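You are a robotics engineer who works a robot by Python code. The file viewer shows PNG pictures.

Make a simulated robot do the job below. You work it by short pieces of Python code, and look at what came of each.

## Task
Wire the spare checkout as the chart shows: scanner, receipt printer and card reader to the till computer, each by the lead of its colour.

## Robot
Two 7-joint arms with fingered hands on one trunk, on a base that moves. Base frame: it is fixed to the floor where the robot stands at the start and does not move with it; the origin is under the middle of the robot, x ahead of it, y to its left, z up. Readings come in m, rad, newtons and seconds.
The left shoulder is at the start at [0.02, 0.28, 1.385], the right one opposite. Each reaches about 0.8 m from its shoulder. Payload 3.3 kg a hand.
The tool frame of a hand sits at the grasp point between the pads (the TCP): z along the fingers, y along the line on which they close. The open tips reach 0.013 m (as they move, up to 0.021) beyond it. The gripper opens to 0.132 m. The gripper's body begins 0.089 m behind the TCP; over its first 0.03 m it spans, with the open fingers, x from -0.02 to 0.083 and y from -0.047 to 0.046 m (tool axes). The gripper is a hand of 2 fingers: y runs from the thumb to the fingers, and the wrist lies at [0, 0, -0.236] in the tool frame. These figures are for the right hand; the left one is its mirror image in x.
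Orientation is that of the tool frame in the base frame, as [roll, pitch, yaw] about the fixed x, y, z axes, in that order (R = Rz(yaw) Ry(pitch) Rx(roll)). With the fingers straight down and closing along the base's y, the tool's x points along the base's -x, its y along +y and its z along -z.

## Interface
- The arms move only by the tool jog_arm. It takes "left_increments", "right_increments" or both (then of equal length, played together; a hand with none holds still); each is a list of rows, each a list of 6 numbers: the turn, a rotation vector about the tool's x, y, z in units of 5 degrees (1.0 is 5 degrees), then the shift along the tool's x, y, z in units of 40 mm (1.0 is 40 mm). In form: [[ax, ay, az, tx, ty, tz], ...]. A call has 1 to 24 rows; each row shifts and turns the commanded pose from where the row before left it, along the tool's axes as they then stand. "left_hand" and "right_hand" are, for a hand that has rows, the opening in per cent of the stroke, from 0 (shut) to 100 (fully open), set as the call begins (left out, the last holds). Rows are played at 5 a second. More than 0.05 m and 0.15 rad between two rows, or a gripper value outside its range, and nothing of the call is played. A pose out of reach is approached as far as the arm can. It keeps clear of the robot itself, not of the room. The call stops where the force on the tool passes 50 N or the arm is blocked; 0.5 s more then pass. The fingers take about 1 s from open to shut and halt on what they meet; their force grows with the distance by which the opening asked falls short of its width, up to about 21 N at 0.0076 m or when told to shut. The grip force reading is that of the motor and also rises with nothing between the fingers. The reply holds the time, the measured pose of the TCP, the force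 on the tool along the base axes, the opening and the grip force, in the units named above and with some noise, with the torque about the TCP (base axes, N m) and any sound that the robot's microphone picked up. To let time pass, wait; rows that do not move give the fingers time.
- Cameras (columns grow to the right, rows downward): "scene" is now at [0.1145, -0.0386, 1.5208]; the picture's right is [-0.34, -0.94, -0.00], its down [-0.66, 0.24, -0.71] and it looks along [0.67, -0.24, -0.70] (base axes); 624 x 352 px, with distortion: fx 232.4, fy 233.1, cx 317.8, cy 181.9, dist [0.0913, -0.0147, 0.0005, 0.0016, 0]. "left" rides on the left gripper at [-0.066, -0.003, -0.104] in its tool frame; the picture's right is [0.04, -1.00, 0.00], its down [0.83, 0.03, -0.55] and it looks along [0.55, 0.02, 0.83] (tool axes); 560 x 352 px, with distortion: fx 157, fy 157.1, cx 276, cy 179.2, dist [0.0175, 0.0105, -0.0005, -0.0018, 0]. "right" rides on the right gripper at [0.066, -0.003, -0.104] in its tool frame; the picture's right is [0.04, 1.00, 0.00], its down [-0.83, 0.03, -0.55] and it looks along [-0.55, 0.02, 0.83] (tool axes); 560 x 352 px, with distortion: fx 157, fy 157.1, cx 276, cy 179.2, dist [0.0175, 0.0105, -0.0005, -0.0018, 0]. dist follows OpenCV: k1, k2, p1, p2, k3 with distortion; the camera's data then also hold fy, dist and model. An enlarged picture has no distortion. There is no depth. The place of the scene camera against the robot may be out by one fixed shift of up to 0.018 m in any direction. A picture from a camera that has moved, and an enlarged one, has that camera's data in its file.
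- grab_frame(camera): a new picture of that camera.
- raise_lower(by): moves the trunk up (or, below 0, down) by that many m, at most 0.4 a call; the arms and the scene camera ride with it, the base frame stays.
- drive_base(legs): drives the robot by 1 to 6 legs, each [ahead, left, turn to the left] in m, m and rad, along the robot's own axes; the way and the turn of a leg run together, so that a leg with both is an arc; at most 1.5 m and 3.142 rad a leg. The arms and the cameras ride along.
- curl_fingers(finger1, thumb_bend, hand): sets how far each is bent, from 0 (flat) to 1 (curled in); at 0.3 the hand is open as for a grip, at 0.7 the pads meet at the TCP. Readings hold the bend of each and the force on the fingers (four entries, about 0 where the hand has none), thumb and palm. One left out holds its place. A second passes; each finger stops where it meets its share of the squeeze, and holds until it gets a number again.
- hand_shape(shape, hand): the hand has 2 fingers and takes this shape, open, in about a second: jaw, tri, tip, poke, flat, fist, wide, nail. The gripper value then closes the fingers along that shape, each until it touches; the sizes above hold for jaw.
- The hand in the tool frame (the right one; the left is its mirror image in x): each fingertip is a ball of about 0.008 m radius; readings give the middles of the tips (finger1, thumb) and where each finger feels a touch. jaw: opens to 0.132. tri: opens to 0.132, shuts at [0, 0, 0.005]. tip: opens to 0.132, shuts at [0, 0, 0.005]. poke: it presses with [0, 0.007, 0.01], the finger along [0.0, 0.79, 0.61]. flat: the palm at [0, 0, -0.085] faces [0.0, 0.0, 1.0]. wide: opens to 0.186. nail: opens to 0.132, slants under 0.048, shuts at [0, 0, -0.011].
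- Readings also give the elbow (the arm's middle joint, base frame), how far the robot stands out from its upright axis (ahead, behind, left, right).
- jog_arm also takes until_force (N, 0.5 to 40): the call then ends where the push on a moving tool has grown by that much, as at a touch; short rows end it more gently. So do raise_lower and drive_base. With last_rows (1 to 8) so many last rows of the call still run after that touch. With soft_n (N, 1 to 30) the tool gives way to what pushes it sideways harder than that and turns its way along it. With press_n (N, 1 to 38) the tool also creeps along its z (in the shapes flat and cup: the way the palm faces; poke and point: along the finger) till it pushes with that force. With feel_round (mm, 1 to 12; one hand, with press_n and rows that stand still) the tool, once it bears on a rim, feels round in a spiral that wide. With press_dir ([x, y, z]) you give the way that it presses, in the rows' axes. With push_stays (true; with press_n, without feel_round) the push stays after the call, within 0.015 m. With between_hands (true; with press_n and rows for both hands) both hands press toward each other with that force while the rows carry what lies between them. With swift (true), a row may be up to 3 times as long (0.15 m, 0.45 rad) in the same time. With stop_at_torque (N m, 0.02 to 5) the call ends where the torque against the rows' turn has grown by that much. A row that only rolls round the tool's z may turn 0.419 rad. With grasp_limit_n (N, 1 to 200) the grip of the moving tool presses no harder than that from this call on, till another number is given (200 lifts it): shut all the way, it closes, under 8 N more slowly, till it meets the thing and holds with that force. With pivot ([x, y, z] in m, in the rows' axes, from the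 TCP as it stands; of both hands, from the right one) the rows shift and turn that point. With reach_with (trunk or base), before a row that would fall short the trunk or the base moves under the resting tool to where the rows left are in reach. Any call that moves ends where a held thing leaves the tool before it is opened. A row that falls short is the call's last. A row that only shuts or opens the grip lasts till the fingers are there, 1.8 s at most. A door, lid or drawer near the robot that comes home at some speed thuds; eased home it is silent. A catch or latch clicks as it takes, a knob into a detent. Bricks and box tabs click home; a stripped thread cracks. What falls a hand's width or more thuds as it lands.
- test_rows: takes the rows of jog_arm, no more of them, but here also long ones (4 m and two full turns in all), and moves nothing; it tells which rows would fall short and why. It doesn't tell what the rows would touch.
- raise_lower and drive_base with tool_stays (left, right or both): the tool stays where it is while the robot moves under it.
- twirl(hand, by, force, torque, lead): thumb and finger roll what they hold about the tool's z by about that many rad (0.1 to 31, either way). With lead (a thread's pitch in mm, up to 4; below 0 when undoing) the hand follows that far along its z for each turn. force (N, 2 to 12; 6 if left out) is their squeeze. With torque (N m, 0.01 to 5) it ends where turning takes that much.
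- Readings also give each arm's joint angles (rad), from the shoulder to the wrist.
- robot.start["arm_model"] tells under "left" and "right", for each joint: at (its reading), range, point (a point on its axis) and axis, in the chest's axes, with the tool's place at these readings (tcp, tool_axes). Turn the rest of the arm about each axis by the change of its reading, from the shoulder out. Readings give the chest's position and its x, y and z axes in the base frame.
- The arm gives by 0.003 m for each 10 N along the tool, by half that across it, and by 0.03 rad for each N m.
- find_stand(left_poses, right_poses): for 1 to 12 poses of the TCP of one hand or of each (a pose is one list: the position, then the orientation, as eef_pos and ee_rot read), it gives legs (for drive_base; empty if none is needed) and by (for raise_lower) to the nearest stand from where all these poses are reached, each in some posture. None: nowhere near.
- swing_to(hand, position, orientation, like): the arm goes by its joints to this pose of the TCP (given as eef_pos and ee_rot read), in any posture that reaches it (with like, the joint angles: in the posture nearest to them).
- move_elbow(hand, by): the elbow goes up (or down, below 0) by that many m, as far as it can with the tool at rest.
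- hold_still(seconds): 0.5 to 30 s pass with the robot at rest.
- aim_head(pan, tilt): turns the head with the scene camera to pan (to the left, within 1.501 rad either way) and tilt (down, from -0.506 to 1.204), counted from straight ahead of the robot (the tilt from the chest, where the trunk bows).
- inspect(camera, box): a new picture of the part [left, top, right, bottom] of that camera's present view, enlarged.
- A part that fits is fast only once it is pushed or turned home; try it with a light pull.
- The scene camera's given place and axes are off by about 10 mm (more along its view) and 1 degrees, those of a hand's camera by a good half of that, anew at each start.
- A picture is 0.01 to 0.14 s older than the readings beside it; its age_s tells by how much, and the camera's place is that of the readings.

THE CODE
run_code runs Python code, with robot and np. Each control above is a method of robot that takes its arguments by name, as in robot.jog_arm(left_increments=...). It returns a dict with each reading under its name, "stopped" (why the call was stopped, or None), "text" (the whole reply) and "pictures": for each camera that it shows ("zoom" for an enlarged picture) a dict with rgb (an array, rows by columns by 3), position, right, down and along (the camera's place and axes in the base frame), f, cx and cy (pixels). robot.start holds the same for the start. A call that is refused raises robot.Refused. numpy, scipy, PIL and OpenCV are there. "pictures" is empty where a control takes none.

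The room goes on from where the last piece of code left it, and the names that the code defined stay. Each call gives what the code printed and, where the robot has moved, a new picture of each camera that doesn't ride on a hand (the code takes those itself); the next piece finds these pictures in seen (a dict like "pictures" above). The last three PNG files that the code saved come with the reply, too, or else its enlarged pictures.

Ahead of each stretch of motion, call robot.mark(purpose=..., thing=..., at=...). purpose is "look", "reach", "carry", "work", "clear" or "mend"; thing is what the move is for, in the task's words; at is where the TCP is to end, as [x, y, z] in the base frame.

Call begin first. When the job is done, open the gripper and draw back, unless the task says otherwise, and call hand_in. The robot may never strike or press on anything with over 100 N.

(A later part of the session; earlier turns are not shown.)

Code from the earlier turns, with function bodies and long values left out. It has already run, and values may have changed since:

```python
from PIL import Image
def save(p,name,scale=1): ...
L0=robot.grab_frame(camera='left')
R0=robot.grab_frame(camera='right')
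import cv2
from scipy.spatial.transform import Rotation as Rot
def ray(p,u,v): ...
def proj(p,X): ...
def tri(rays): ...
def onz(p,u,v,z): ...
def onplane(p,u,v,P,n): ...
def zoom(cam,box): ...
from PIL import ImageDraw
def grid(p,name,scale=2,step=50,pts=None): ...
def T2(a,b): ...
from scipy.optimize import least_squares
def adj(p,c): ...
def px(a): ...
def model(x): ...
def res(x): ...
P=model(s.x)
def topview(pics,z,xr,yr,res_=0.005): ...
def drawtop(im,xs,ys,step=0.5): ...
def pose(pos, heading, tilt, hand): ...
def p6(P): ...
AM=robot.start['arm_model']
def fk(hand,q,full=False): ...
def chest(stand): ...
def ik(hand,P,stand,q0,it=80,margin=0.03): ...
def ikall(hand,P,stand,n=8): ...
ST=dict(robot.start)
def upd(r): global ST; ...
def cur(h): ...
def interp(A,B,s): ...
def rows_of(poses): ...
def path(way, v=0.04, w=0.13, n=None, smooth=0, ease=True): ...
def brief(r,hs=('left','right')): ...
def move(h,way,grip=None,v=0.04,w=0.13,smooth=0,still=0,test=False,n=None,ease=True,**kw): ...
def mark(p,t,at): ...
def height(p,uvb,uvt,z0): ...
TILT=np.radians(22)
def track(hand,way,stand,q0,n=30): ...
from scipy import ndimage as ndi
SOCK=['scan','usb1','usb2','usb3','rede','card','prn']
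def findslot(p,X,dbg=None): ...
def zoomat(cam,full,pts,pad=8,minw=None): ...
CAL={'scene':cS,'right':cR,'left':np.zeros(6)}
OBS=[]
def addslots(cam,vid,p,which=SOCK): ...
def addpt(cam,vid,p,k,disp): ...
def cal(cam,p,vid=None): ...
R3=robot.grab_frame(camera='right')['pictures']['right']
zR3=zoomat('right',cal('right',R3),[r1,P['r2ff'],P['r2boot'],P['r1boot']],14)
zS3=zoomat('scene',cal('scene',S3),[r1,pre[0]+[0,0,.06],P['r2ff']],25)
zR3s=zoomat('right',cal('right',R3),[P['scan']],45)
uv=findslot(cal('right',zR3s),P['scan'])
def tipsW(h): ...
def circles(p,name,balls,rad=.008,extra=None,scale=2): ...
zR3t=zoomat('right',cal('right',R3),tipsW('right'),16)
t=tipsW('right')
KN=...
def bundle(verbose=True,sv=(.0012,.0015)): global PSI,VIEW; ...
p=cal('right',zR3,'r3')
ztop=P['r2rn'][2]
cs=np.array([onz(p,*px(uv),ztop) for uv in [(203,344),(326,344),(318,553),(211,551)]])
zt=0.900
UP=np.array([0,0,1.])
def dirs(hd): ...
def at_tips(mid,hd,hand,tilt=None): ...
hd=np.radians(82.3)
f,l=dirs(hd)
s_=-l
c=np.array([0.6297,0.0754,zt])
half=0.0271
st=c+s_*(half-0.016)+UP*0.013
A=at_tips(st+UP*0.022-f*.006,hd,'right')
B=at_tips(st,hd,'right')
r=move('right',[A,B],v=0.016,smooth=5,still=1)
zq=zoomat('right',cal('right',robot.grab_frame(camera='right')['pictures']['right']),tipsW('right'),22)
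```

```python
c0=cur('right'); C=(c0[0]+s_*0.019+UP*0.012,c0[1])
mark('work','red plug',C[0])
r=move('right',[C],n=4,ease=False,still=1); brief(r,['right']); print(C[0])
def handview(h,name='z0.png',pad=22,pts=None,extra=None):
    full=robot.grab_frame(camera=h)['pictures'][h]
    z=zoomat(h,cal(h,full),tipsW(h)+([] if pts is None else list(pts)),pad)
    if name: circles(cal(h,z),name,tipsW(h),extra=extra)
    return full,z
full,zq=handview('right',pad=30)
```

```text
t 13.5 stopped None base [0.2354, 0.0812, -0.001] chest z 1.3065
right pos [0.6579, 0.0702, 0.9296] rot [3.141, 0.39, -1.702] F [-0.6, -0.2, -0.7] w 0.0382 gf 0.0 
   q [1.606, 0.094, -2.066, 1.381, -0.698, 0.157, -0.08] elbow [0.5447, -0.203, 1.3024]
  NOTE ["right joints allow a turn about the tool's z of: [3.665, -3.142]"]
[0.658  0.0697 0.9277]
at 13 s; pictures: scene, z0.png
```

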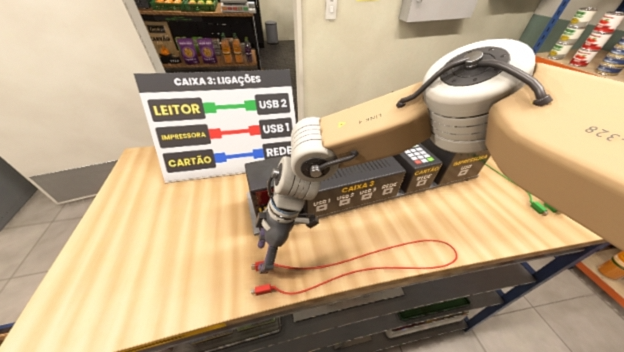

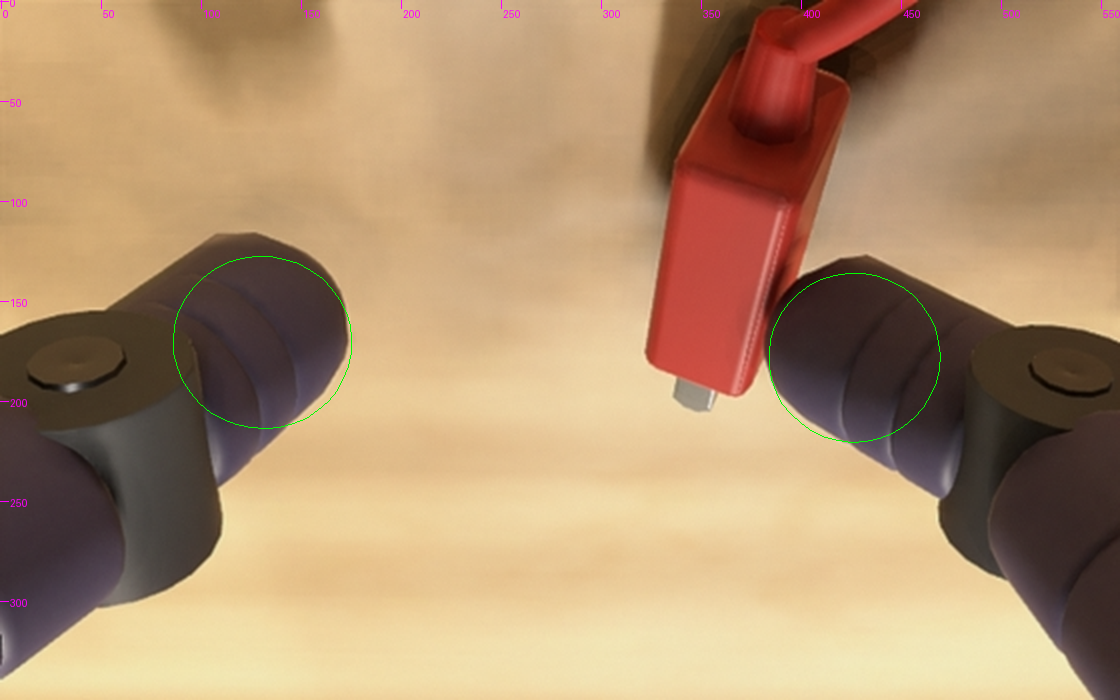

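```python
c0=cur('right'); C=(c0[0]+s_*0.010-UP*0.005,c0[1])
mark('work','red plug',C[0])
r=move('right',[C],n=2,ease=False,still=1); brief(r,['right']); print(C[0])
full,zq=handview('right',pad=30)
```

```text
t 14.3 stopped None base [0.2354, 0.0812, -0.001] chest z 1.3065
right pos [0.6667, 0.0686, 0.9255] rot [3.141, 0.387, -1.704] F [-2.0, 0.1, 0.8] w 0.0382 gf 0.0 
   q [1.592, 0.079, -2.077, 1.318, -0.691, 0.188, -0.11] elbow [0.5435, -0.2022, 1.299]
  NOTE ['right_touch: [[0.004, 0.0257, 0.0124], [-0.0006, -0.0628, -0.0439]]', "right joints allow a turn about the tool's z of: [3.665, -3.142]"]
[0.6678 0.0689 0.9246]
at 14 s; pictures: scene, z0.png
```

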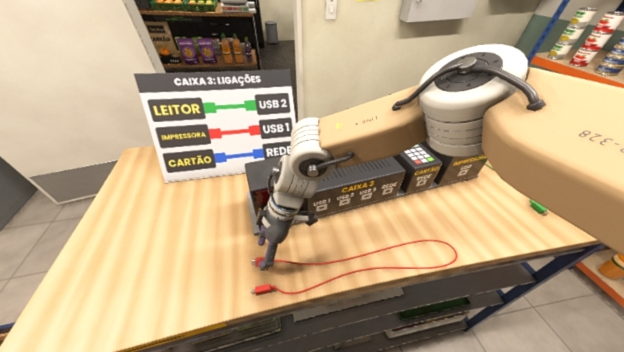

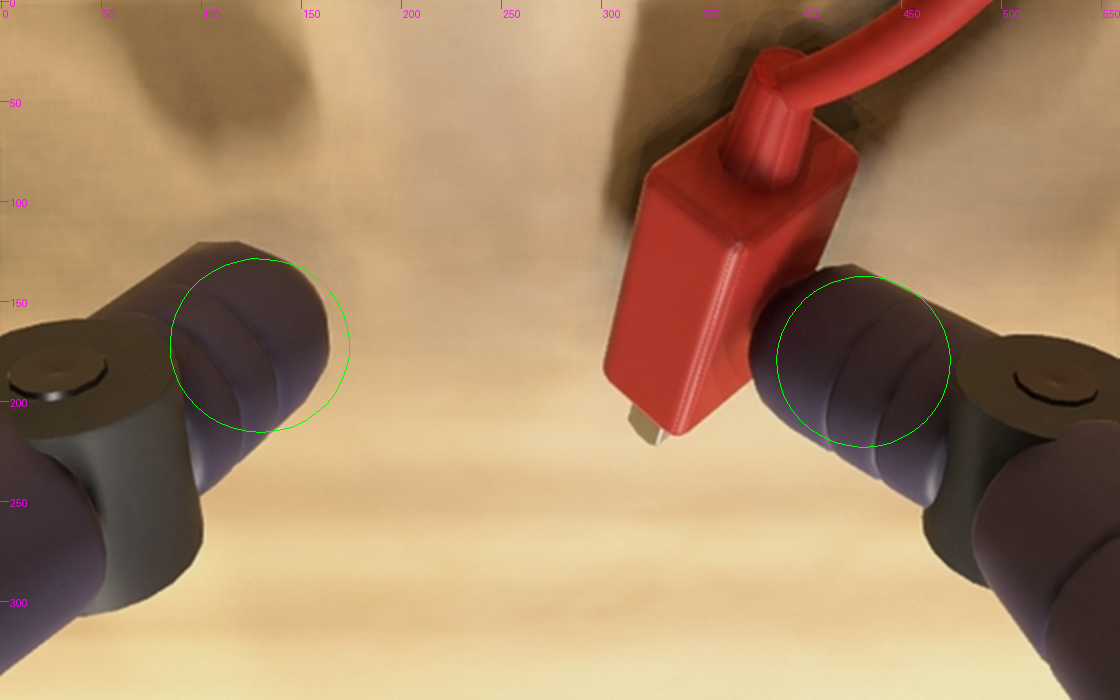

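```python
print(ST['right_finger forces'],ST['right_bend'],ST['right_fingertips'])
mark('work','red plug',cur('right')[0])
r=upd(robot.curl_fingers(finger1=0.645,thumb_bend=0.645,hand='right')); brief(r,['right']); print(r['right_finger forces'],r['right_fingertips'])
# hand camera in tool frame, to get the tool pose that belongs to a picture
def camA(p):
    A=np.stack([p['right'],p['down'],p['along']],1); U,_,Vt=np.linalg.svd(A); return U@Vt
CT={}
for h,pp in (('left',L0['pictures']['left']),('right',R0['pictures']['right'])):
    p0=np.array(robot.start[h+'_eef_pos']); R0_=Rot.from_euler('xyz',robot.start[h+'_ee_rot']).as_matrix()
    print(h,R0_.T@(pp['position']-p0),'\n',R0_.T@camA(pp)); CT[h]=(R0_.T@(pp['position']-p0),R0_.T@camA(pp))
g=robot.grab_frame(camera='right'); print(g.keys()); pp=g['pictures']['right']; c0=cur('right'); print(c0[1].T@(pp['position']-c0[0]),'\n',c0[1].T@camA(pp))
full,zq=handview('right',pad=30)
```

```text
[0.7, 0.0, 0.0, 0.0, 0.7, 0.0] [0.58, 0.59] [[0.0004, 0.0278, 0.0055], [0.0004, -0.0281, 0.005]]
t 15.2 stopped None base [0.2354, 0.0812, -0.001] chest z 1.3065
right pos [0.6692, 0.0687, 0.9233] rot [3.141, 0.387, -1.704] F [-0.5, -0.6, 0.5] w 0.0127 gf 0.2 
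   q [1.592, 0.079, -2.077, 1.318, -0.691, 0.188, -0.11] elbow [0.5435, -0.2022, 1.299]
  NOTE ['left_mean force: [-0.35, -0.06, 0.42]', 'right_mean force: [-0.85, 0.25, 0.14]']
[0.2, 0.0, 0.0, 0.0, 0.1, 0.1] [[-0.0002, 0.0127, 0.0037], [-0.0001, -0.0149, 0.0041]]
left [-0.0659 -0.0028 -0.1034] 
 [[ 0.039   0.8337  0.5508]
 [-0.9992  0.0322  0.022 ]
 [ 0.0006 -0.5512  0.8344]]
right [ 0.0655 -0.0032 -0.1042] 
 [[ 0.0408 -0.8336 -0.5508]
 [ 0.9992  0.0335  0.0233]
 [-0.001  -0.5513  0.8343]]
dict_keys(['stopped', 'text', 'taken', 'pictures'])
[ 0.0662 -0.0016 -0.1059] 
 [[ 0.0418 -0.8323 -0.5528]
 [ 0.9991  0.035   0.0227]
 [ 0.0005 -0.5532  0.833 ]]
at 15 s; pictures: scene, z0.png
```

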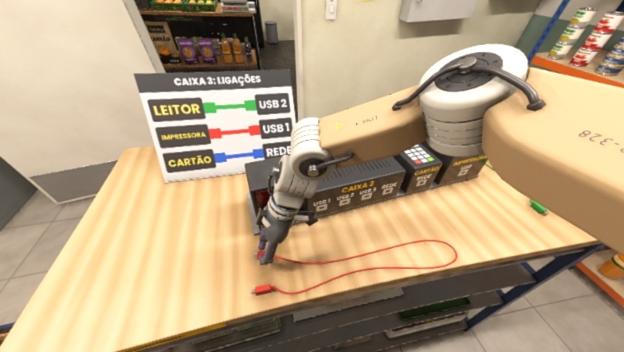

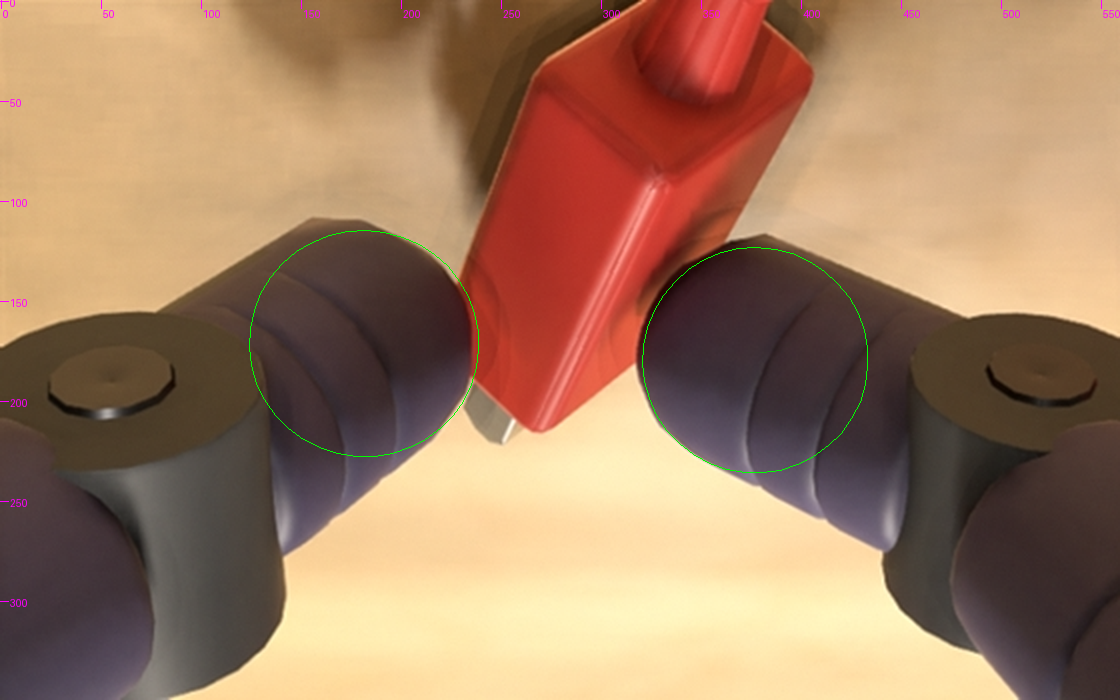

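```python
CT['right']=(np.array([.066,-.003,-.104]),CT['right'][1]); CT['left']=(np.array([-.066,-.003,-.104]),CT['left'][1])
def toolof(h,p):
    R_=camA(p)@CT[h][1].T; return np.array(p['position'])-R_@CT[h][0],R_
def tipsP(h,p):
    p_,R_=toolof(h,p); return [p_+R_@np.array(t) for t in ST[h+'_fingertips']]
def handview(h,name='z0.png',pad=22,pts=None,extra=None):
    full=robot.grab_frame(camera=h)['pictures'][h]
    z=zoomat(h,cal(h,full),tipsP(h,full)+([] if pts is None else list(pts)),pad)
    if name: circles(cal(h,z),name,tipsP(h,z),extra=extra)
    return full,z
c0=cur('right'); C=(c0[0]-s_*0.008+UP*0.008,c0[1])
mark('mend','red plug',C[0])
r=move('right',[C],n=2,ease=False,still=2); brief(r,['right']); print(C[0])
full,zq=handview('right',pad=45)
zS=zoom('scene',[215,235,319,294]); grid(zS,'z1.png')
```

```text
t 16.1 stopped None base [0.2354, 0.0812, -0.001] chest z 1.3065
right pos [0.6587, 0.0714, 0.9317] rot [3.141, 0.388, -1.705] F [-0.6, 0.2, 0.4] w 0.0126 gf 0.2 
   q [1.609, 0.096, -2.059, 1.379, -0.707, 0.161, -0.08] elbow [0.5442, -0.2009, 1.3013]
  NOTE ['left_mean force: [-0.28, 0.28, 0.02]', 'right_mean force: [-0.04, -0.33, -0.12]', "right joints allow a turn about the tool's z of: [3.665, -3.142]"]
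[0.6613 0.0698 0.9313]
at 16 s; pictures: scene, z0.png, z1.png
```

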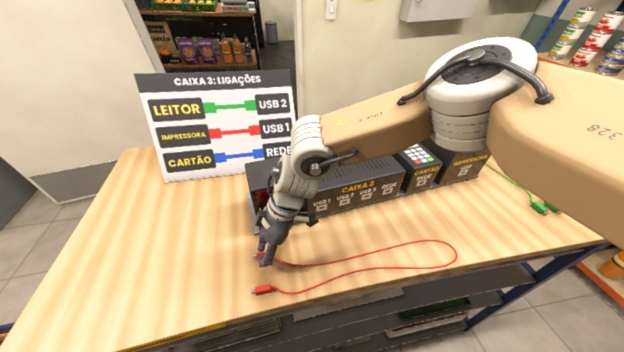

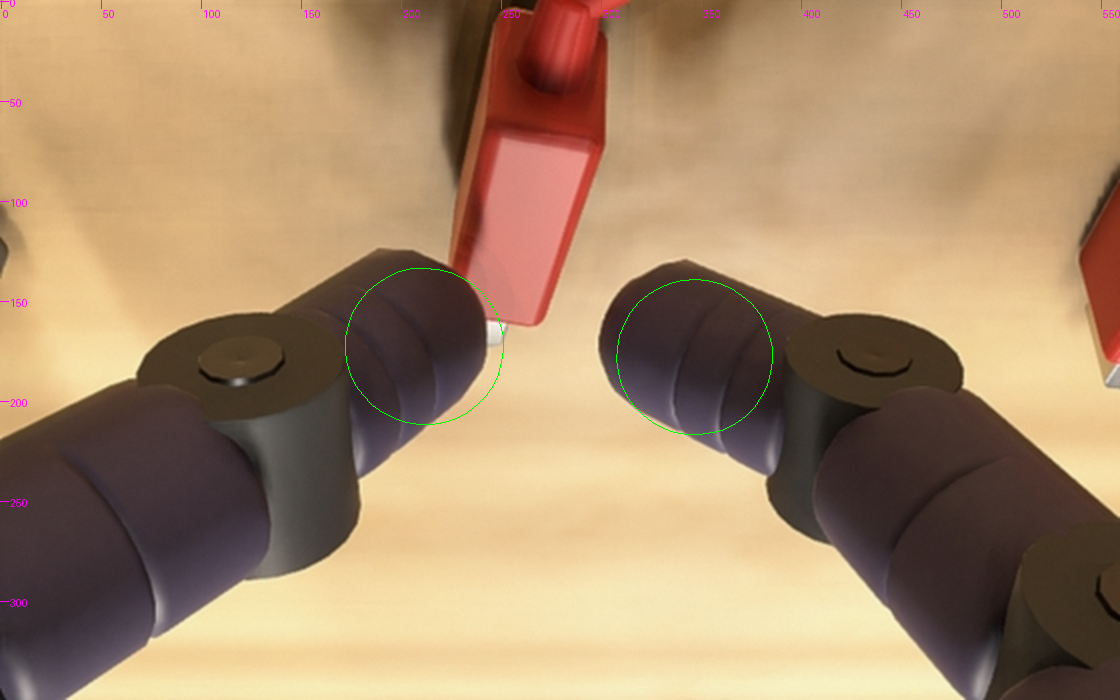

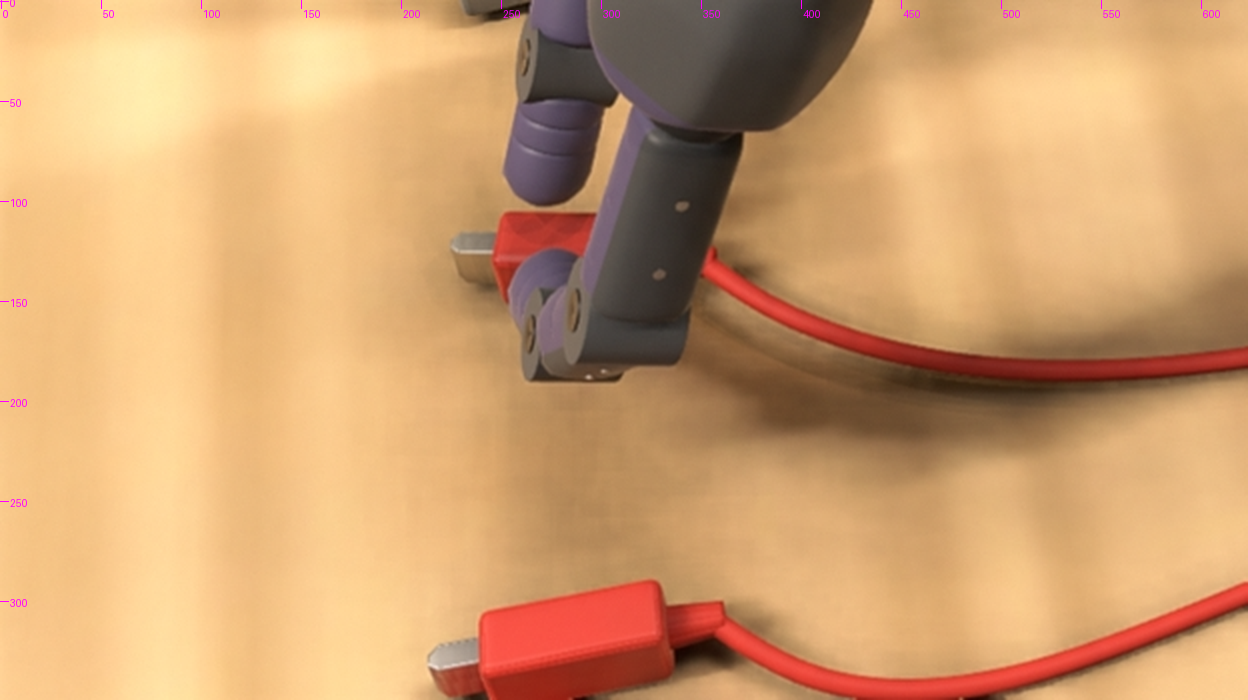

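```python
DIM={'red':np.array([.031,.0175,.012]),'green':np.array([.031,.0175,.012]),'blue':np.array([.029,.017,.014])}  # X length, Y wide, Z thin
RR=0.001
SG=np.array([[a,b,c] for a in(-1,1) for b in(-1,1) for c in(-1,1)],float)
EDG=[(i,j) for i in range(8) for j in range(i) if np.abs(SG[i]-SG[j]).sum()==2]
def colmask(p,col):
    im=np.asarray(p['rgb']).astype(float); im=cv2.GaussianBlur(im,(0,0),.7); R_,G_,B_=im[...,0],im[...,1],im[...,2]
    if col=='red': m=((R_-G_)/(R_+10)>.27)&((G_-B_)<.5*(R_-G_))&(R_>50)
    elif col=='green': m=((G_-R_)/(G_+10)>.12)&((G_-B_)/(G_+10)>.12)
    else: m=((B_-R_)/(B_+10)>.25)&(B_>55)
    m=ndi.binary_closing(ndi.binary_opening(m,iterations=1),iterations=1)
    return m
def pin(p,X):
    D=np.atleast_2d(X)-p['position']; z=D@p['along']
    return np.stack([p['f']*(D@p['right'])/z+p['cx'],p['f']*(D@p['down'])/z+p['cy']],1),z
def sil_samples(p,Q,dim,n=14):
    C=Q[0]+(SG*(dim/2-RR))@Q[1].T; uv,z=pin(p,C)
    hull=cv2.convexHull(uv.astype('f4'),returnPoints=False)[:,0]; out=[]
    for a,b in zip(hull,np.roll(hull,-1)):
        for t in np.linspace(.08,.92,n): out.append((a,b,t))
    return out
def sil_pts(p,Q,dim,S):
    C=Q[0]+(SG*(dim/2-RR))@Q[1].T; a=np.array([s[0] for s in S]); b=np.array([s[1] for s in S]); t=np.array([s[2] for s in S])[:,None]
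    X=C[a]*(1-t)+C[b]*t; n=np.cross(C[a]-p['position'],C[b]-p['position']); n/=np.linalg.norm(n,axis=1)[:,None]
    n*=np.sign(np.sum(n*(X-Q[0]),1))[:,None]
    return X+RR*n,n
def fitplug(views,col,make,x0,sig,dimfree=False,iters=(.003,.002,.001,.0007),extra=None):
    # views: calibrated pinhole pictures; make(x)->(centre,R); edges searched along the outline's normals
    x=np.array(x0,float); x0=x.copy(); nd=len(x); dim=DIM[col].copy()
    ms=[colmask(p,col).astype('f4') for p in views]
    for rad in iters:
        M=[]
        for p,m in zip(views,ms):
            S=sil_samples(p,make(x),dim); X,n=sil_pts(p,make(x),dim,S); uv,z=pin(p,X); uv2,_=pin(p,X+n*1e-3)
            d=uv2-uv; ss=np.linspace(-rad,rad,41)/1e-3; keep=[];tg=[];nn=[];sc=[]
            for i in range(len(S)):
                L=uv[i]+ss[:,None]*d[i]
                if L.min()<1 or L[:,0].max()>m.shape[1]-2 or L[:,1].max()>m.shape[0]-2: continue
                v=ndi.map_coordinates(m,[L[:,1],L[:,0]],order=1)
                if v[0]<.9 or v[-1]>.1: continue
                k=v.sum()-.5
                if np.abs(np.diff(v)).sum()>1.2: continue
                keep.append(S[i]); tg.append(uv[i]+d[i]*np.interp(k,np.arange(41),ss)); sc.append(np.linalg.norm(d[i]))
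                e=pin(p,make(x)[0]+(SG[[S[i][0],S[i][1]]]*(dim/2-RR))@make(x)[1].T)[0]; e=e[1]-e[0]; e/=np.linalg.norm(e); nn.append([e[1],-e[0]])
            if keep: M.append((p,keep,np.array(tg),np.array(nn),np.array(sc)))
        def res(y):
            dm=y[nd:]*1e-3 if dimfree else dim; r=[]
            for p,S,tg,nn,sc in M:
                uv,_=pin(p,sil_pts(p,make(y[:nd]),dm,S)[0]); r+=list(np.sum((uv-tg)*nn,1)/sc/.15)
            r+=list((y[:nd]-x0)/sig)
            if extra: r+=list(extra(y[:nd]))
            return np.array(r)
        s=least_squares(res,np.r_[x,dim*1e3] if dimfree else x,loss='cauchy',f_scale=1.5,x_scale='jac')
        x=s.x[:nd]
        if dimfree: dim=s.x[nd:]*1e-3
    print('fit',x,'dim',dim,'pts',[len(m[1]) for m in M],'med err mm',round(float(np.median(np.abs(s.fun)))*.15,3))
    return x,dim
SHELL={'red':np.array([.010,.012,.0045]),'green':np.array([.010,.012,.0045]),'blue':np.array([.013,.012,.008])}
def drawplug(p,name,Q,col,dim=None,balls=(),extra=None):
    dim=DIM[col] if dim is None else dim
    circles(p,name,balls,extra=extra); im=Image.open(name); d=ImageDraw.Draw(im)
    for cen,dm,cl in ((np.zeros(3),dim,(0,255,255)),(np.array([dim[0]/2+SHELL[col][0]/2,0,0]),SHELL[col],(255,255,0))):
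        uv=(proj(p,Q[0]+(cen+SG*dm/2)@Q[1].T)+.5)*2
        for i,j in EDG: d.line([tuple(uv[i]),tuple(uv[j])],fill=cl)
    im.save(name)
def edge_pose(col):
    def make(x):
        f,l=dirs(x[2]); return np.array([x[0],x[1],zt+DIM[col][1]/2+(x[3] if len(x)>3 else 0)]),np.stack([f,UP,-l],1)
    return make
mk=edge_pose('red')
v=[cal('right',zR3,'r3')]
x,dm=fitplug(v,'red',mk,[.6297,.0754,hd,0],[.01,.01,.2,.0003],dimfree=True); drawplug(v[0],'z0.png',mk(x),'red',dm)
v=[cal('right',zq)]
a=onz(v[0],*px((545,137)),zt+.0175); b=onz(v[0],*px((500,322)),zt+.0175); print(a,b)
xr1,dm=fitplug(v,'red',mk,[*((a+b)/2)[:2],np.arctan2(*(b-a)[[1,0]])],[.01,.01,.2]); drawplug(v[0],'z1.png',mk(xr1),'red'); print(np.degrees(xr1[2]))
```

```text
fit [ 0.6297  0.0751  1.4439 -0.    ] dim [0.03   0.0186 0.0119] pts [73] med err mm 0.054
[0.6596 0.0506 0.9175] [0.669  0.0791 0.9175]
fit [0.6644 0.065  1.2543] dim [0.031  0.0175 0.012 ] pts [59] med err mm 0.11
71.86667911553936
at 16 s; pictures: z0.png, z1.png
```

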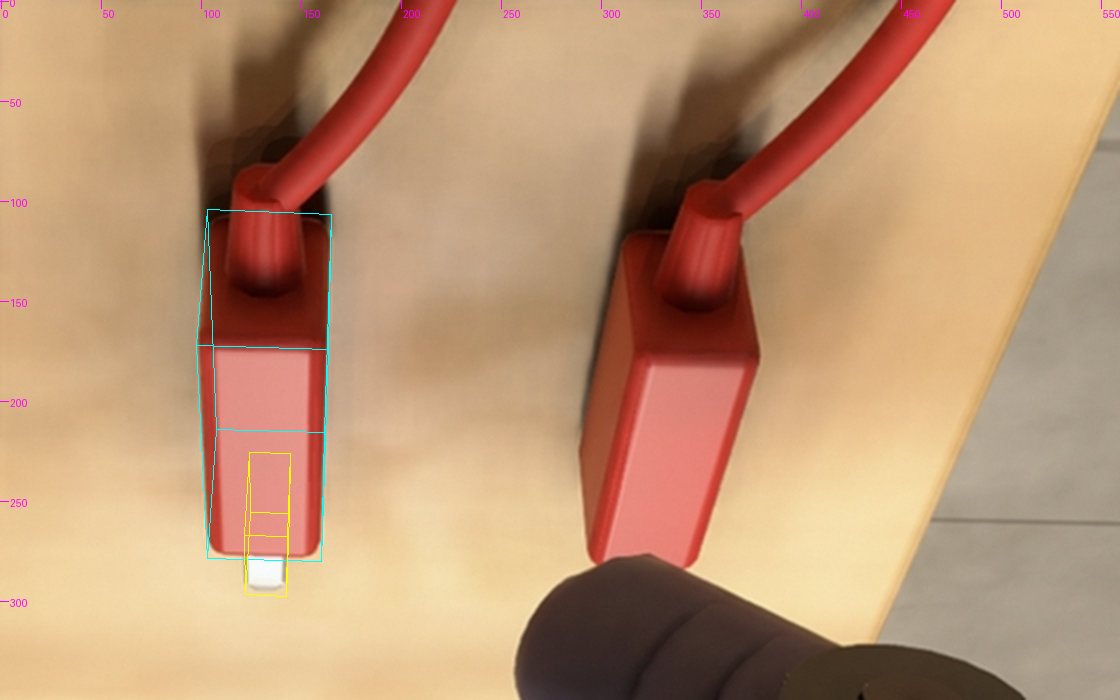

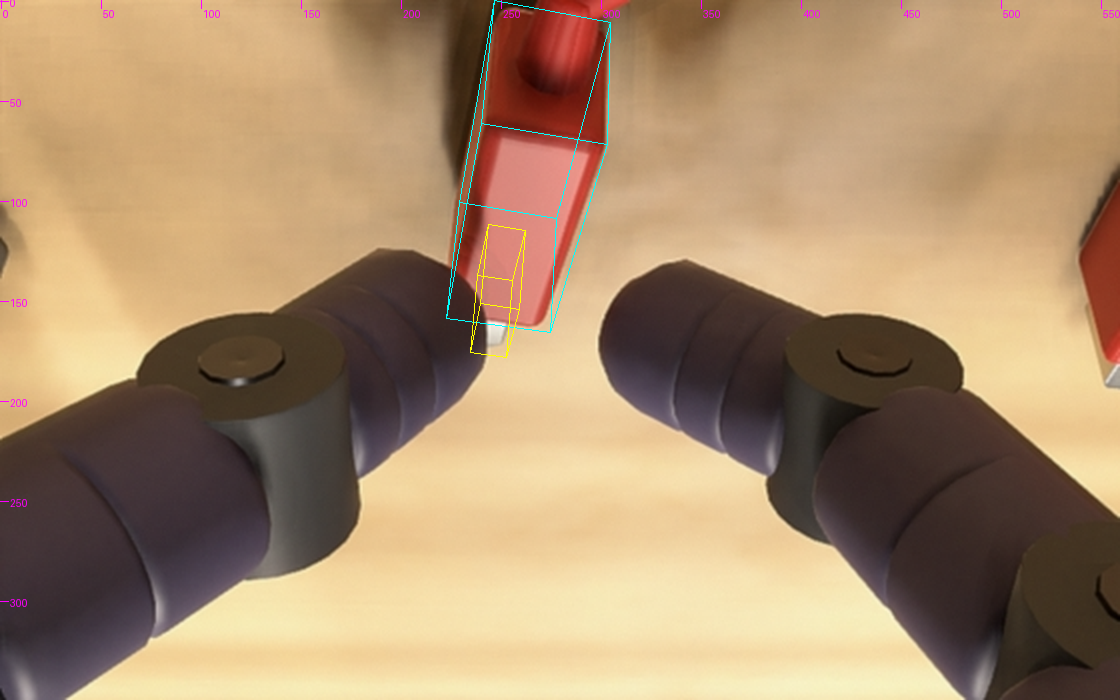

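```python
DIM['red']=np.array([.030,.018,.012]); DIM['green']=DIM['red'].copy()
def grasp(Q,side,tilt,xoff,hand,cam='cable',back=0.,tipz=0.005):
    X=Q[1][:,0]; S=Q[1]@np.array(side,float)
    z=X*np.sin(tilt)-S*np.cos(tilt); x=-X*np.cos(tilt)-S*np.sin(tilt)
    if (hand=='left')!=(cam=='tip'): x=-x
    return Q[0]+X*xoff-z*(tipz+back),np.stack([x,np.cross(z,x),z],1)
def hand_frame(pos,psi,phi,A,pitch=0.):
    # plug frame whose +Y side leans phi from the vertical toward hand A's side; returns frame and the side B takes
    f,l=dirs(psi); X=f*np.cos(pitch)+UP*np.sin(pitch); U=np.cross(X,l); s=l if A=='left' else -l
    Y=U*np.cos(phi)+s*np.sin(phi); Z=np.cross(X,Y)
    return (np.array(pos,float),np.stack([X,Y,Z],1)),([0,0,1.] if A=='left' else [0,0,-1.])
AL=np.radians(-5); BE=np.radians(26)
def margin(hand,q):
    rg=np.array(AM[hand]['range']); return np.minimum(q-rg[:,0],rg[:,1]-q)
def fkw(hand,q,stand):
    c,Rc=chest(stand); T,A=fk(hand,q); return c+Rc@T,Rc@A
stA=(.2354,.0812,0,1.306); stB=(.22,-.18,0,1.306)
Qr1=mk(xr1); GA=grasp(Qr1,[0,1,0],AL,.006,'right')
q,e=track('right',[fkw('right',ST['right_joint angles'],stA),GA],stA,ST['right_joint angles'],8); print('pick',e,q)
qA=q
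for pos in ([.58,-.18,1.03],[.55,-.18,1.08]):
  for psi in (0,-25):
    for phi in (45,65,85):
        Q,sB=hand_frame(pos,np.radians(psi),np.radians(phi),'right')
        a=grasp(Q,[0,1,0],AL,.006,'right'); b=grasp(Q,sB,BE,-.005,'left')
        q1,e1=track('right',[fkw('right',qA,stB),a],stB,qA,12)
        l0=fkw('left',ST['left_joint angles'],stB); m=pose((l0[0]+b[0])/2,-np.pi/2,.2,'left')
        q2,e2=track('left',[l0,m,b],stB,ST['left_joint angles'],16)
        q3,e3=track('left',[b,at_tips(P['usb1']-[.02,0,0],0,'left',BE)],stB,q2,8)
        print(pos,psi,phi,'A',round(e1,3),q1.round(2),'B',round(e2,3),q2.round(2),round(e3,3),q3.round(2))
```

```text
pick 0.02227992944294529 [ 1.5224 -0.3714 -2.0951  0.7363 -1.2182  0.3206 -0.0804]
[0.58, -0.18, 1.03] 0 45 A 0.0 [ 1.2   0.45 -1.21  1.68 -1.12  0.1   1.1 ] B 0.0 [ 1.47  0.51 -1.85  2.27 -0.5  -0.76  1.46] 0.0 [ 1.65 -0.   -2.04  1.45 -1.07 -0.31  1.46]
[0.58, -0.18, 1.03] 0 65 A 0.0 [ 0.93  0.57 -1.09  1.64 -0.89  0.29  0.82] B 0.0 [ 1.8   0.1  -1.89  2.17 -1.03 -0.56  2.09] 0.0 [ 1.7  -0.03 -2.12  1.46 -1.01 -0.27  1.51]
[0.58, -0.18, 1.03] 0 85 A 0.0 [ 0.7   0.51 -0.96  1.42 -0.82  0.61  0.52] B 0.0 [ 1.94 -0.23 -1.89  1.92 -1.25 -0.21  2.16] 0.0 [ 1.73 -0.05 -2.18  1.48 -0.96 -0.23  1.55]
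[0.58, -0.18, 1.03] -25 45 A 0.0 [ 1.13  0.54 -1.24  2.05 -1.   -0.36  1.61] B 0.0 [ 1.46  0.63 -1.79  2.04 -0.46 -0.12  1.  ] 0.0 [ 1.62  0.01 -1.99  1.44 -1.1  -0.34  1.43]
[0.58, -0.18, 1.03] -25 65 A 0.0 [ 0.76  0.72 -1.17  2.08 -0.48 -0.27  1.08] B 0.0 [ 1.7   0.37 -1.84  2.09 -0.78 -0.31  1.28] 0.0 [ 1.65 -0.   -2.03  1.45 -1.07 -0.32  1.46]
[0.58, -0.18, 1.03] -25 85 A 0.0 [ 0.45  0.7  -1.09  1.91 -0.16  0.12  0.7 ] B 0.0 [ 1.88  0.01 -1.88  2.03 -1.08 -0.3   1.59] 0.0 [ 1.68 -0.02 -2.09  1.46 -1.03 -0.29  1.49]
[0.55, -0.18, 1.08] 0 45 A 0.0 [ 1.27  0.49 -1.14  1.89 -1.17  0.1   1.32] B 0.0 [ 1.75  0.41 -1.88  2.44 -0.7  -0.78  1.92] 0.0 [ 1.71 -0.04 -2.15  1.47 -0.99 -0.25  1.52]
[0.55, -0.18, 1.08] 0 65 A 0.0 [ 0.96  0.64 -1.04  1.9  -0.89  0.23  1.03] B 0.0 [ 2.05  0.04 -1.84  2.31 -1.05 -0.43  2.36] 0.0 [ 1.75 -0.06 -2.2   1.48 -0.94 -0.22  1.56]
[0.55, -0.18, 1.08] 0 85 A 0.0 [ 0.68  0.63 -0.92  1.74 -0.72  0.49  0.74] B 0.0 [ 2.16 -0.24 -1.81  2.05 -1.21 -0.05  2.3 ] 0.0 [ 1.78 -0.09 -2.27  1.49 -0.88 -0.19  1.6 ]
[0.55, -0.18, 1.08] -25 45 A 0.0 [ 1.27  0.53 -1.19  2.24 -1.14 -0.34  1.91] B 0.0 [ 1.62  0.65 -1.79  2.23 -0.51 -0.17  1.2 ] 0.0 [ 1.66 -0.01 -2.06  1.45 -1.05 -0.3   1.47]
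[0.55, -0.18, 1.08] -25 65 A 0.0 [ 0.85  0.76 -1.15  2.3  -0.58 -0.39  1.29] B 0.0 [ 1.88  0.35 -1.8   2.25 -0.83 -0.26  1.52] 0.0 [ 1.69 -0.02 -2.11  1.46 -1.02 -0.28  1.5 ]
[0.55, -0.18, 1.08] -25 85 A 0.0 [ 0.47  0.79 -1.1   2.16 -0.13 -0.05  0.78] B 0.0 [ 2.09 -0.01 -1.81  2.17 -1.08 -0.16  1.77] 0.0 [ 1.73 -0.05 -2.17  1.47 -0.97 -0.24  1.54]
at 16 s; pictures: none, as the robot has not moved
```

```python
l0=fkw('left',ST['left_joint angles'],stA); r0=fkw('right',ST['right_joint angles'],stA)
for cam in('tip','cable'):
    GA=grasp(Qr1,[0,1,0],AL,.006,'left',cam)
    qA,e=track('left',[l0,GA],stA,ST['left_joint angles'],16); print(cam,'pick',round(e,3),qA.round(2))
    for pos in ([.57,.06,1.04],):
      for psi in (0,25):
        for phi in (50,65,80):
            Q,sB=hand_frame(pos,np.radians(psi),np.radians(phi),'left')
            a=grasp(Q,[0,1,0],AL,.006,'left',cam); b=grasp(Q,sB,BE,-.005,'right')
            q1,e1=track('left',[GA,a],stA,qA,12)
            q2,e2=track('right',[r0,b],stA,ST['right_joint angles'],12)
            q3,e3=track('right',[b,at_tips(P['usb1']-[.02,0,0],0,'right',BE)],stA,q2,8)
            print(pos,psi,phi,'A',round(e1,3),q1.round(2),'B',round(e2,3),q2.round(2),round(e3,3),q3.round(2))
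```

```text
tip pick 0.004 [ 1.56 -0.37 -2.25  0.77 -0.96  0.51 -0.58]
[0.57, 0.06, 1.04] 0 50 A 0.004 [ 1.71  0.45 -2.09  1.87 -0.25  0.22 -1.7 ] B 0.0 [ 1.54  0.47 -1.78  2.4  -0.83 -0.81  1.78] 0.0 [ 1.63  0.37 -1.99  1.76 -1.08 -0.46  1.35]
[0.57, 0.06, 1.04] 0 65 A 0.004 [ 1.52  0.56 -2.11  1.83  0.01  0.31 -1.88] B 0.0 [ 1.76  0.14 -1.78  2.32 -1.22 -0.6   2.25] 0.0 [ 1.63  0.37 -1.99  1.76 -1.07 -0.46  1.35]
[0.57, 0.06, 1.04] 0 80 A 0.004 [ 1.31  0.58 -2.1   1.69  0.27  0.49 -1.99] B 0.0 [ 1.84 -0.09 -1.74  2.15 -1.42 -0.34  2.3 ] 0.0 [ 1.63  0.37 -1.99  1.76 -1.07 -0.46  1.35]
[0.57, 0.06, 1.04] 25 50 A 0.004 [ 1.68  0.48 -2.06  2.18 -0.27 -0.41 -1.37] B 0.0 [ 1.48  0.68 -1.71  2.2  -0.62 -0.23  1.07] 0.0 [ 1.6   0.39 -1.94  1.75 -1.1  -0.47  1.33]
[0.57, 0.06, 1.04] 25 65 A 0.004 [ 1.43  0.62 -2.13  2.18  0.17 -0.39 -1.86] B 0.0 [ 1.67  0.45 -1.75  2.24 -0.88 -0.36  1.35] 0.0 [ 1.63  0.38 -1.98  1.76 -1.08 -0.46  1.34]
[0.57, 0.06, 1.04] 25 80 A 0.004 [ 1.21  0.64 -2.2   2.06  0.57 -0.15 -2.17] B 0.0 [ 1.82  0.16 -1.77  2.22 -1.15 -0.36  1.63] 0.0 [ 1.64  0.37 -2.    1.76 -1.06 -0.45  1.35]
cable pick 0.067 [ 1.91 -0.37 -2.54  1.39 -0.41  0.39 -2.97]
[0.57, 0.06, 1.04] 0 50 A 0.309 [ 2.94 -0.37 -2.54  1.9   0.42  0.34 -2.97] B 0.0 [ 1.54  0.47 -1.78  2.4  -0.83 -0.81  1.78] 0.0 [ 1.63  0.37 -1.99  1.76 -1.08 -0.46  1.35]
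[0.57, 0.06, 1.04] 0 65 A 0.331 [ 2.9  -0.37 -2.54  2.12  0.31 -0.15 -2.97] B 0.0 [ 1.76  0.14 -1.78  2.32 -1.22 -0.6   2.25] 0.0 [ 1.63  0.37 -1.99  1.76 -1.07 -0.46  1.35]
code7:29: RuntimeWarning: divide by zero encountered in scalar divide
  dq*=min(1,0.4/np.abs(dq).max()); q=np.clip(q+dq,lo,hi)
[0.57, 0.06, 1.04] 0 80 A 0.17 [ 1.77 -0.37 -2.54  2.48 -1.44 -1.98 -2.57] B 0.0 [ 1.84 -0.09 -1.74  2.15 -1.42 -0.34  2.3 ] 0.0 [ 1.63  0.37 -1.99  1.76 -1.07 -0.46  1.35]
[0.57, 0.06, 1.04] 25 50 A 0.14 [ 1.69 -0.17 -2.01  2.48 -1.44 -1.2  -2.97] B 0.0 [ 1.48  0.68 -1.71  2.2  -0.62 -0.23  1.07] 0.0 [ 1.6   0.39 -1.94  1.75 -1.1  -0.47  1.33]
[0.57, 0.06, 1.04] 25 65 A 0.116 [ 1.77 -0.37 -2.54  2.44 -1.44 -1.81 -2.45] B 0.0 [ 1.67  0.45 -1.75  2.24 -0.88 -0.36  1.35] 0.0 [ 1.63  0.38 -1.98  1.76 -1.08 -0.46  1.34]
[0.57, 0.06, 1.04] 25 80 A 0.102 [ 1.69 -0.37 -2.54  2.3  -1.44 -1.95 -2.46] B 0.0 [ 1.82  0.16 -1.77  2.22 -1.15 -0.36  1.63] 0.0 [ 1.64  0.37 -2.    1.76 -1.06 -0.45  1.35]
at 16 s; pictures: none, as the robot has not moved
```

```python
def nrows(h,way,v,w): return len(path([cur(h)]+list(way),v,w))-1
def move2(wl,wr,gl=None,gr=None,v=0.04,w=0.13,smooth=0,still=0,test=False,**kw):
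    n=max(nrows('left',wl,v,w),nrows('right',wr,v,w))
    if test: n=min(n,24)
    a=rows_of(path([cur('left')]+list(wl),v,w,n=n,smooth=smooth)); b=rows_of(path([cur('right')]+list(wr),v,w,n=n,smooth=smooth))
    if test: print(n,'rows:',robot.test_rows(left_increments=a,right_increments=b)['text']); return
    a+=[[0.]*6]*still; b+=[[0.]*6]*still; k=int(np.ceil(len(a)/24)); m=int(np.ceil(len(a)/k))
    for i in range(0,len(a),m):
        g={}
        if gl is not None: g['left_hand']=gl
        if gr is not None: g['right_hand']=gr
        r=upd(robot.jog_arm(left_increments=a[i:i+m],right_increments=b[i:i+m],**g,**kw))
        if r['stopped']: break
    return r
def sh(Pz,d): return Pz[0]+np.array(d,float),Pz[1]
stA2=(.228,-.03,0,1.306)
GA=grasp(Qr1,[0,1,0],AL,.006,'left','tip')
print(track('left',[fkw('left',ST['left_joint angles'],stA2),GA],stA2,ST['left_joint angles'],16))
off=np.array([.2354-.228,.0812+.03,0])
preL=sh(GA,np.array([-.018,.015,.07])+off)
waitR=sh(pose([.54,-.17,1.06],np.radians(15),BE,'right'),off)
c0=cur('right'); up1=sh(c0,[-.03,-.01,.05])
move2([preL],[up1,waitR],test=True,smooth=20)
mark('reach','red plug',preL[0]-off)
r=move2([preL],[up1,waitR],gl=21,gr=27,smooth=20); brief(r)
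r=upd(robot.drive_base(legs=[[-off[0],-off[1],0.0]])); brief(r)
fullL,zLt=handview('left','z0.png',pad=22); grid(fullL,'l.png')
fullR=robot.grab_frame(camera='right')['pictures']['right']; grid(fullR,'r.png')
```

```text
(array([ 1.5852,  0.0217, -2.083 ,  1.1293, -1.0414,  0.2841, -0.7138]), np.float64(0.0001330928367060108))
12 rows: every row is in reach
left fingertips at the last pose, as now bent (base frame): [[0.586, 0.22, 0.979], [0.727, 0.174, 0.979]]
right fingertips at the last pose, as now bent (base frame): [[0.547, -0.048, 1.057], [0.554, -0.075, 1.057]]
t 20.1 stopped None base [0.2354, 0.0812, -0.001] chest z 1.3049
left pos [0.6551, 0.1999, 0.9851] rot [3.138, -0.086, -1.885] F [0.3, 0.4, 0.1] w 0.0283 gf 0.0 
   q [1.778, 0.157, -2.0, 1.417, -1.136, 0.305, -0.599] elbow [0.5403, 0.3781, 1.3522]
right pos [0.5456, -0.0601, 1.059] rot [-3.134, 0.443, -2.876] F [-0.1, 0.4, -0.4] w 0.0353 gf 0.1 
   q [2.628, -0.216, -2.552, 2.52, -0.284, -0.344, 1.934] elbow [0.4091, -0.1252, 1.5373]
  NOTE ["left joints allow a turn about the tool's z of: [2.618, -3.665]", "right joints allow a turn about the tool's z of: [0.0, -4.887]"]
t 21.4 stopped None base [0.2224, -0.0314, -0.002] chest z 1.3043
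left pos [0.6475, 0.0918, 0.9834] rot [3.138, -0.087, -1.885] F [0.6, -0.6, -0.4] w 0.0283 gf 0.1 
   q [1.778, 0.159, -2.002, 1.417, -1.134, 0.305, -0.602] elbow [0.536, 0.2712, 1.3527]
right pos [0.5397, -0.1664, 1.0604] rot [-3.134, 0.441, -2.878] F [0.0, -0.6, 0.1] w 0.0353 gf 0.1 
   q [2.632, -0.215, -2.548, 2.517, -0.283, -0.337, 1.932] elbow [0.4043, -0.2335, 1.537]
at 21 s; pictures: scene, z0.png, l.png, r.png
```

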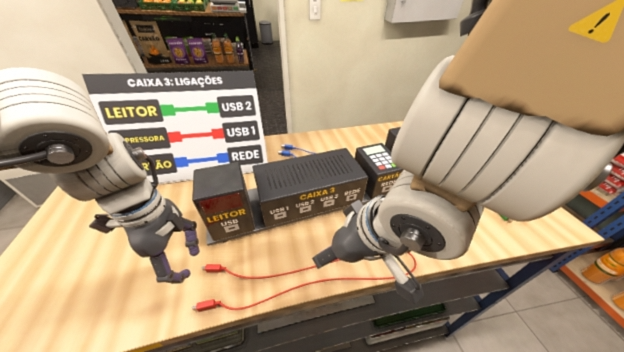

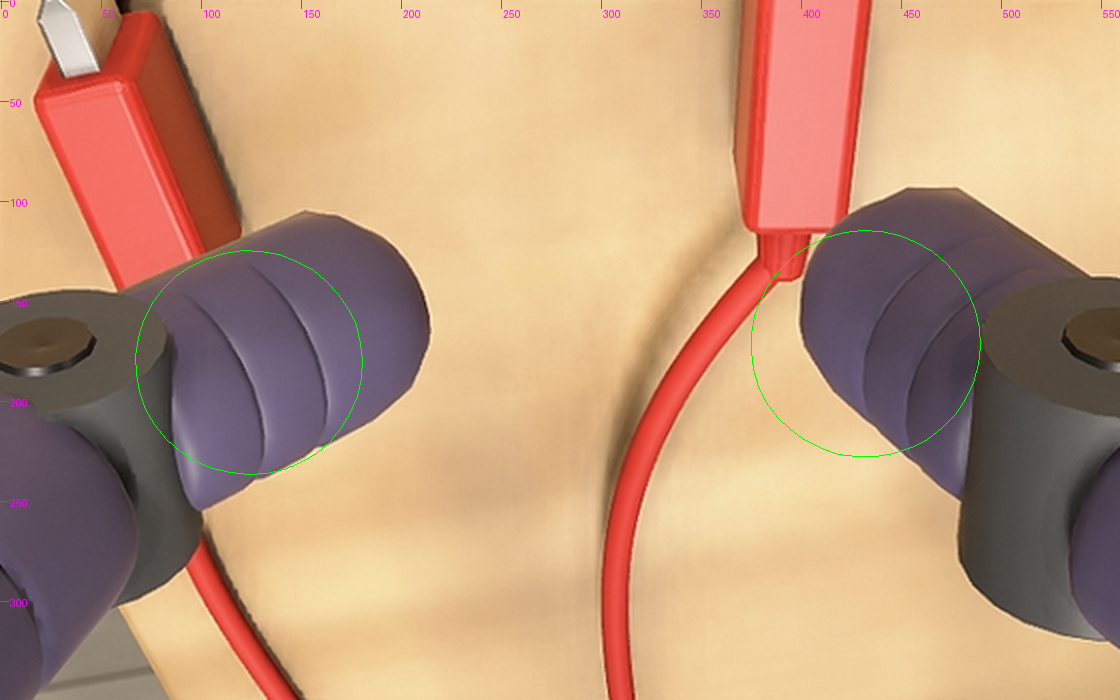

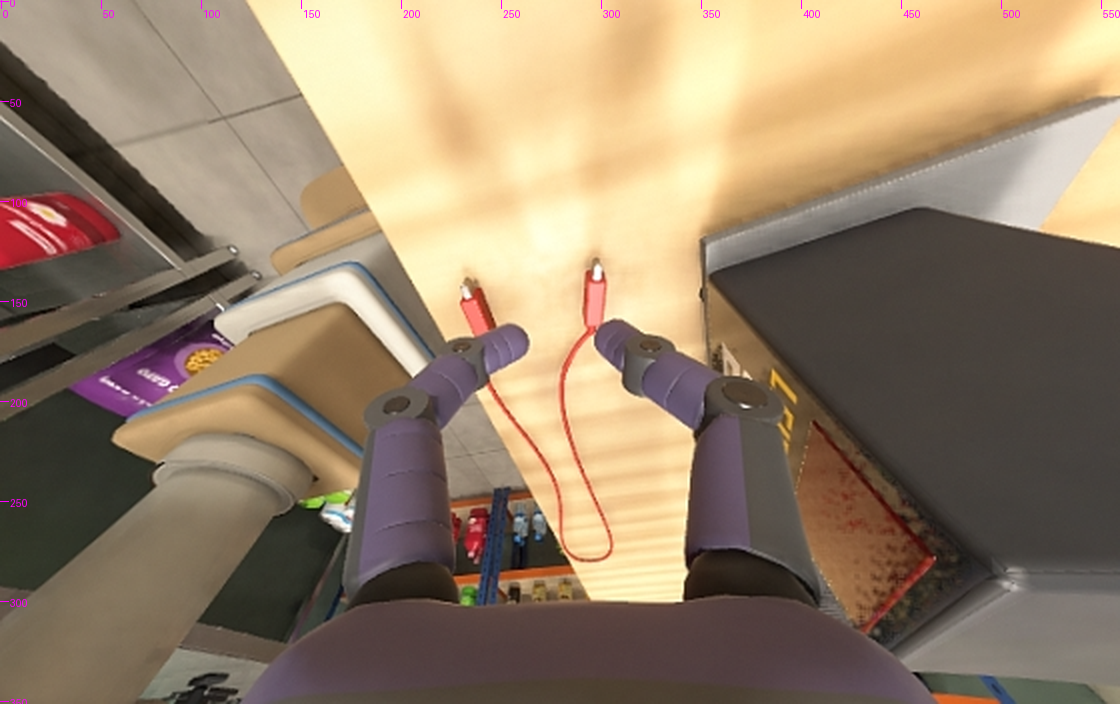

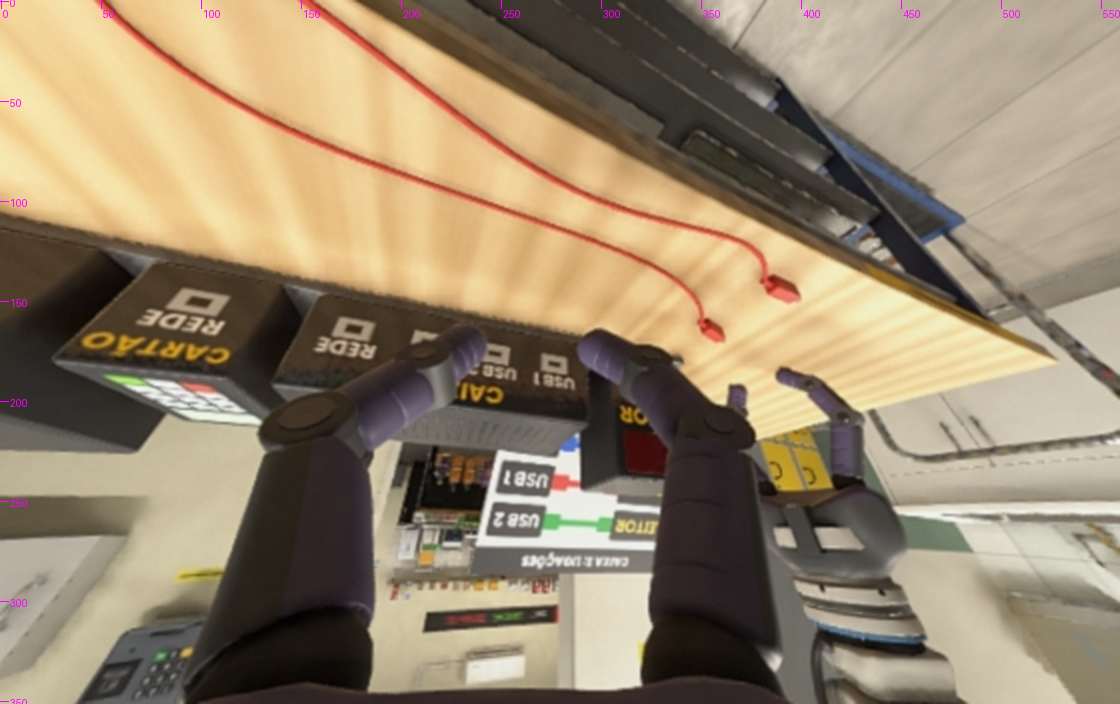

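```python
t=tipsP('left',zLt)
KN+=[('left','l4',zLt,t[0],px((317,324)),.0007),('left','l4',zLt,t[1],px((914,305)),.0007)]
S4=robot.grab_frame(camera='scene')['pictures']['scene']
zS4=zoomat('scene',cal('scene',S4),[P['scan'],P['rede']],12); addslots('scene','s4',zS4,SOCK[:5])
addslots('right','r4',zoomat('right',cal('right',fullR),[P['card'],P['rede']],20),['card','rede'])
addslots('right','r4',zoomat('right',cal('right',fullR),[P['usb1'],P['usb2']],20),['usb1'])
pts=[Qr1[0],P['r2ff'],P['r2boot']]
zS4p=zoomat('scene',cal('scene',S4),pts,14); zL4p=zoomat('left',cal('left',fullL),pts+[P['r2ff']+[0,.02,-.01]],14); zR4p=zoomat('right',cal('right',fullR),pts,14)
grid(zS4p,'z0.png'); grid(zL4p,'z1.png'); grid(zR4p,'z2.png')
```

```text
scene s4 [('scan', [-1.6, -0.0]), ('usb1', [-1.2, -0.2]), ('usb2', [-1.1, -0.3]), ('usb3', [-0.9, -0.3]), ('rede', [-0.7, -0.4])]
right r4 [('card', [0.9, 0.0]), ('rede', [-0.2, -0.2])]
right r4 [('usb1', [0.2, -0.1])]
at 21 s; pictures: z0.png, z1.png, z2.png
```

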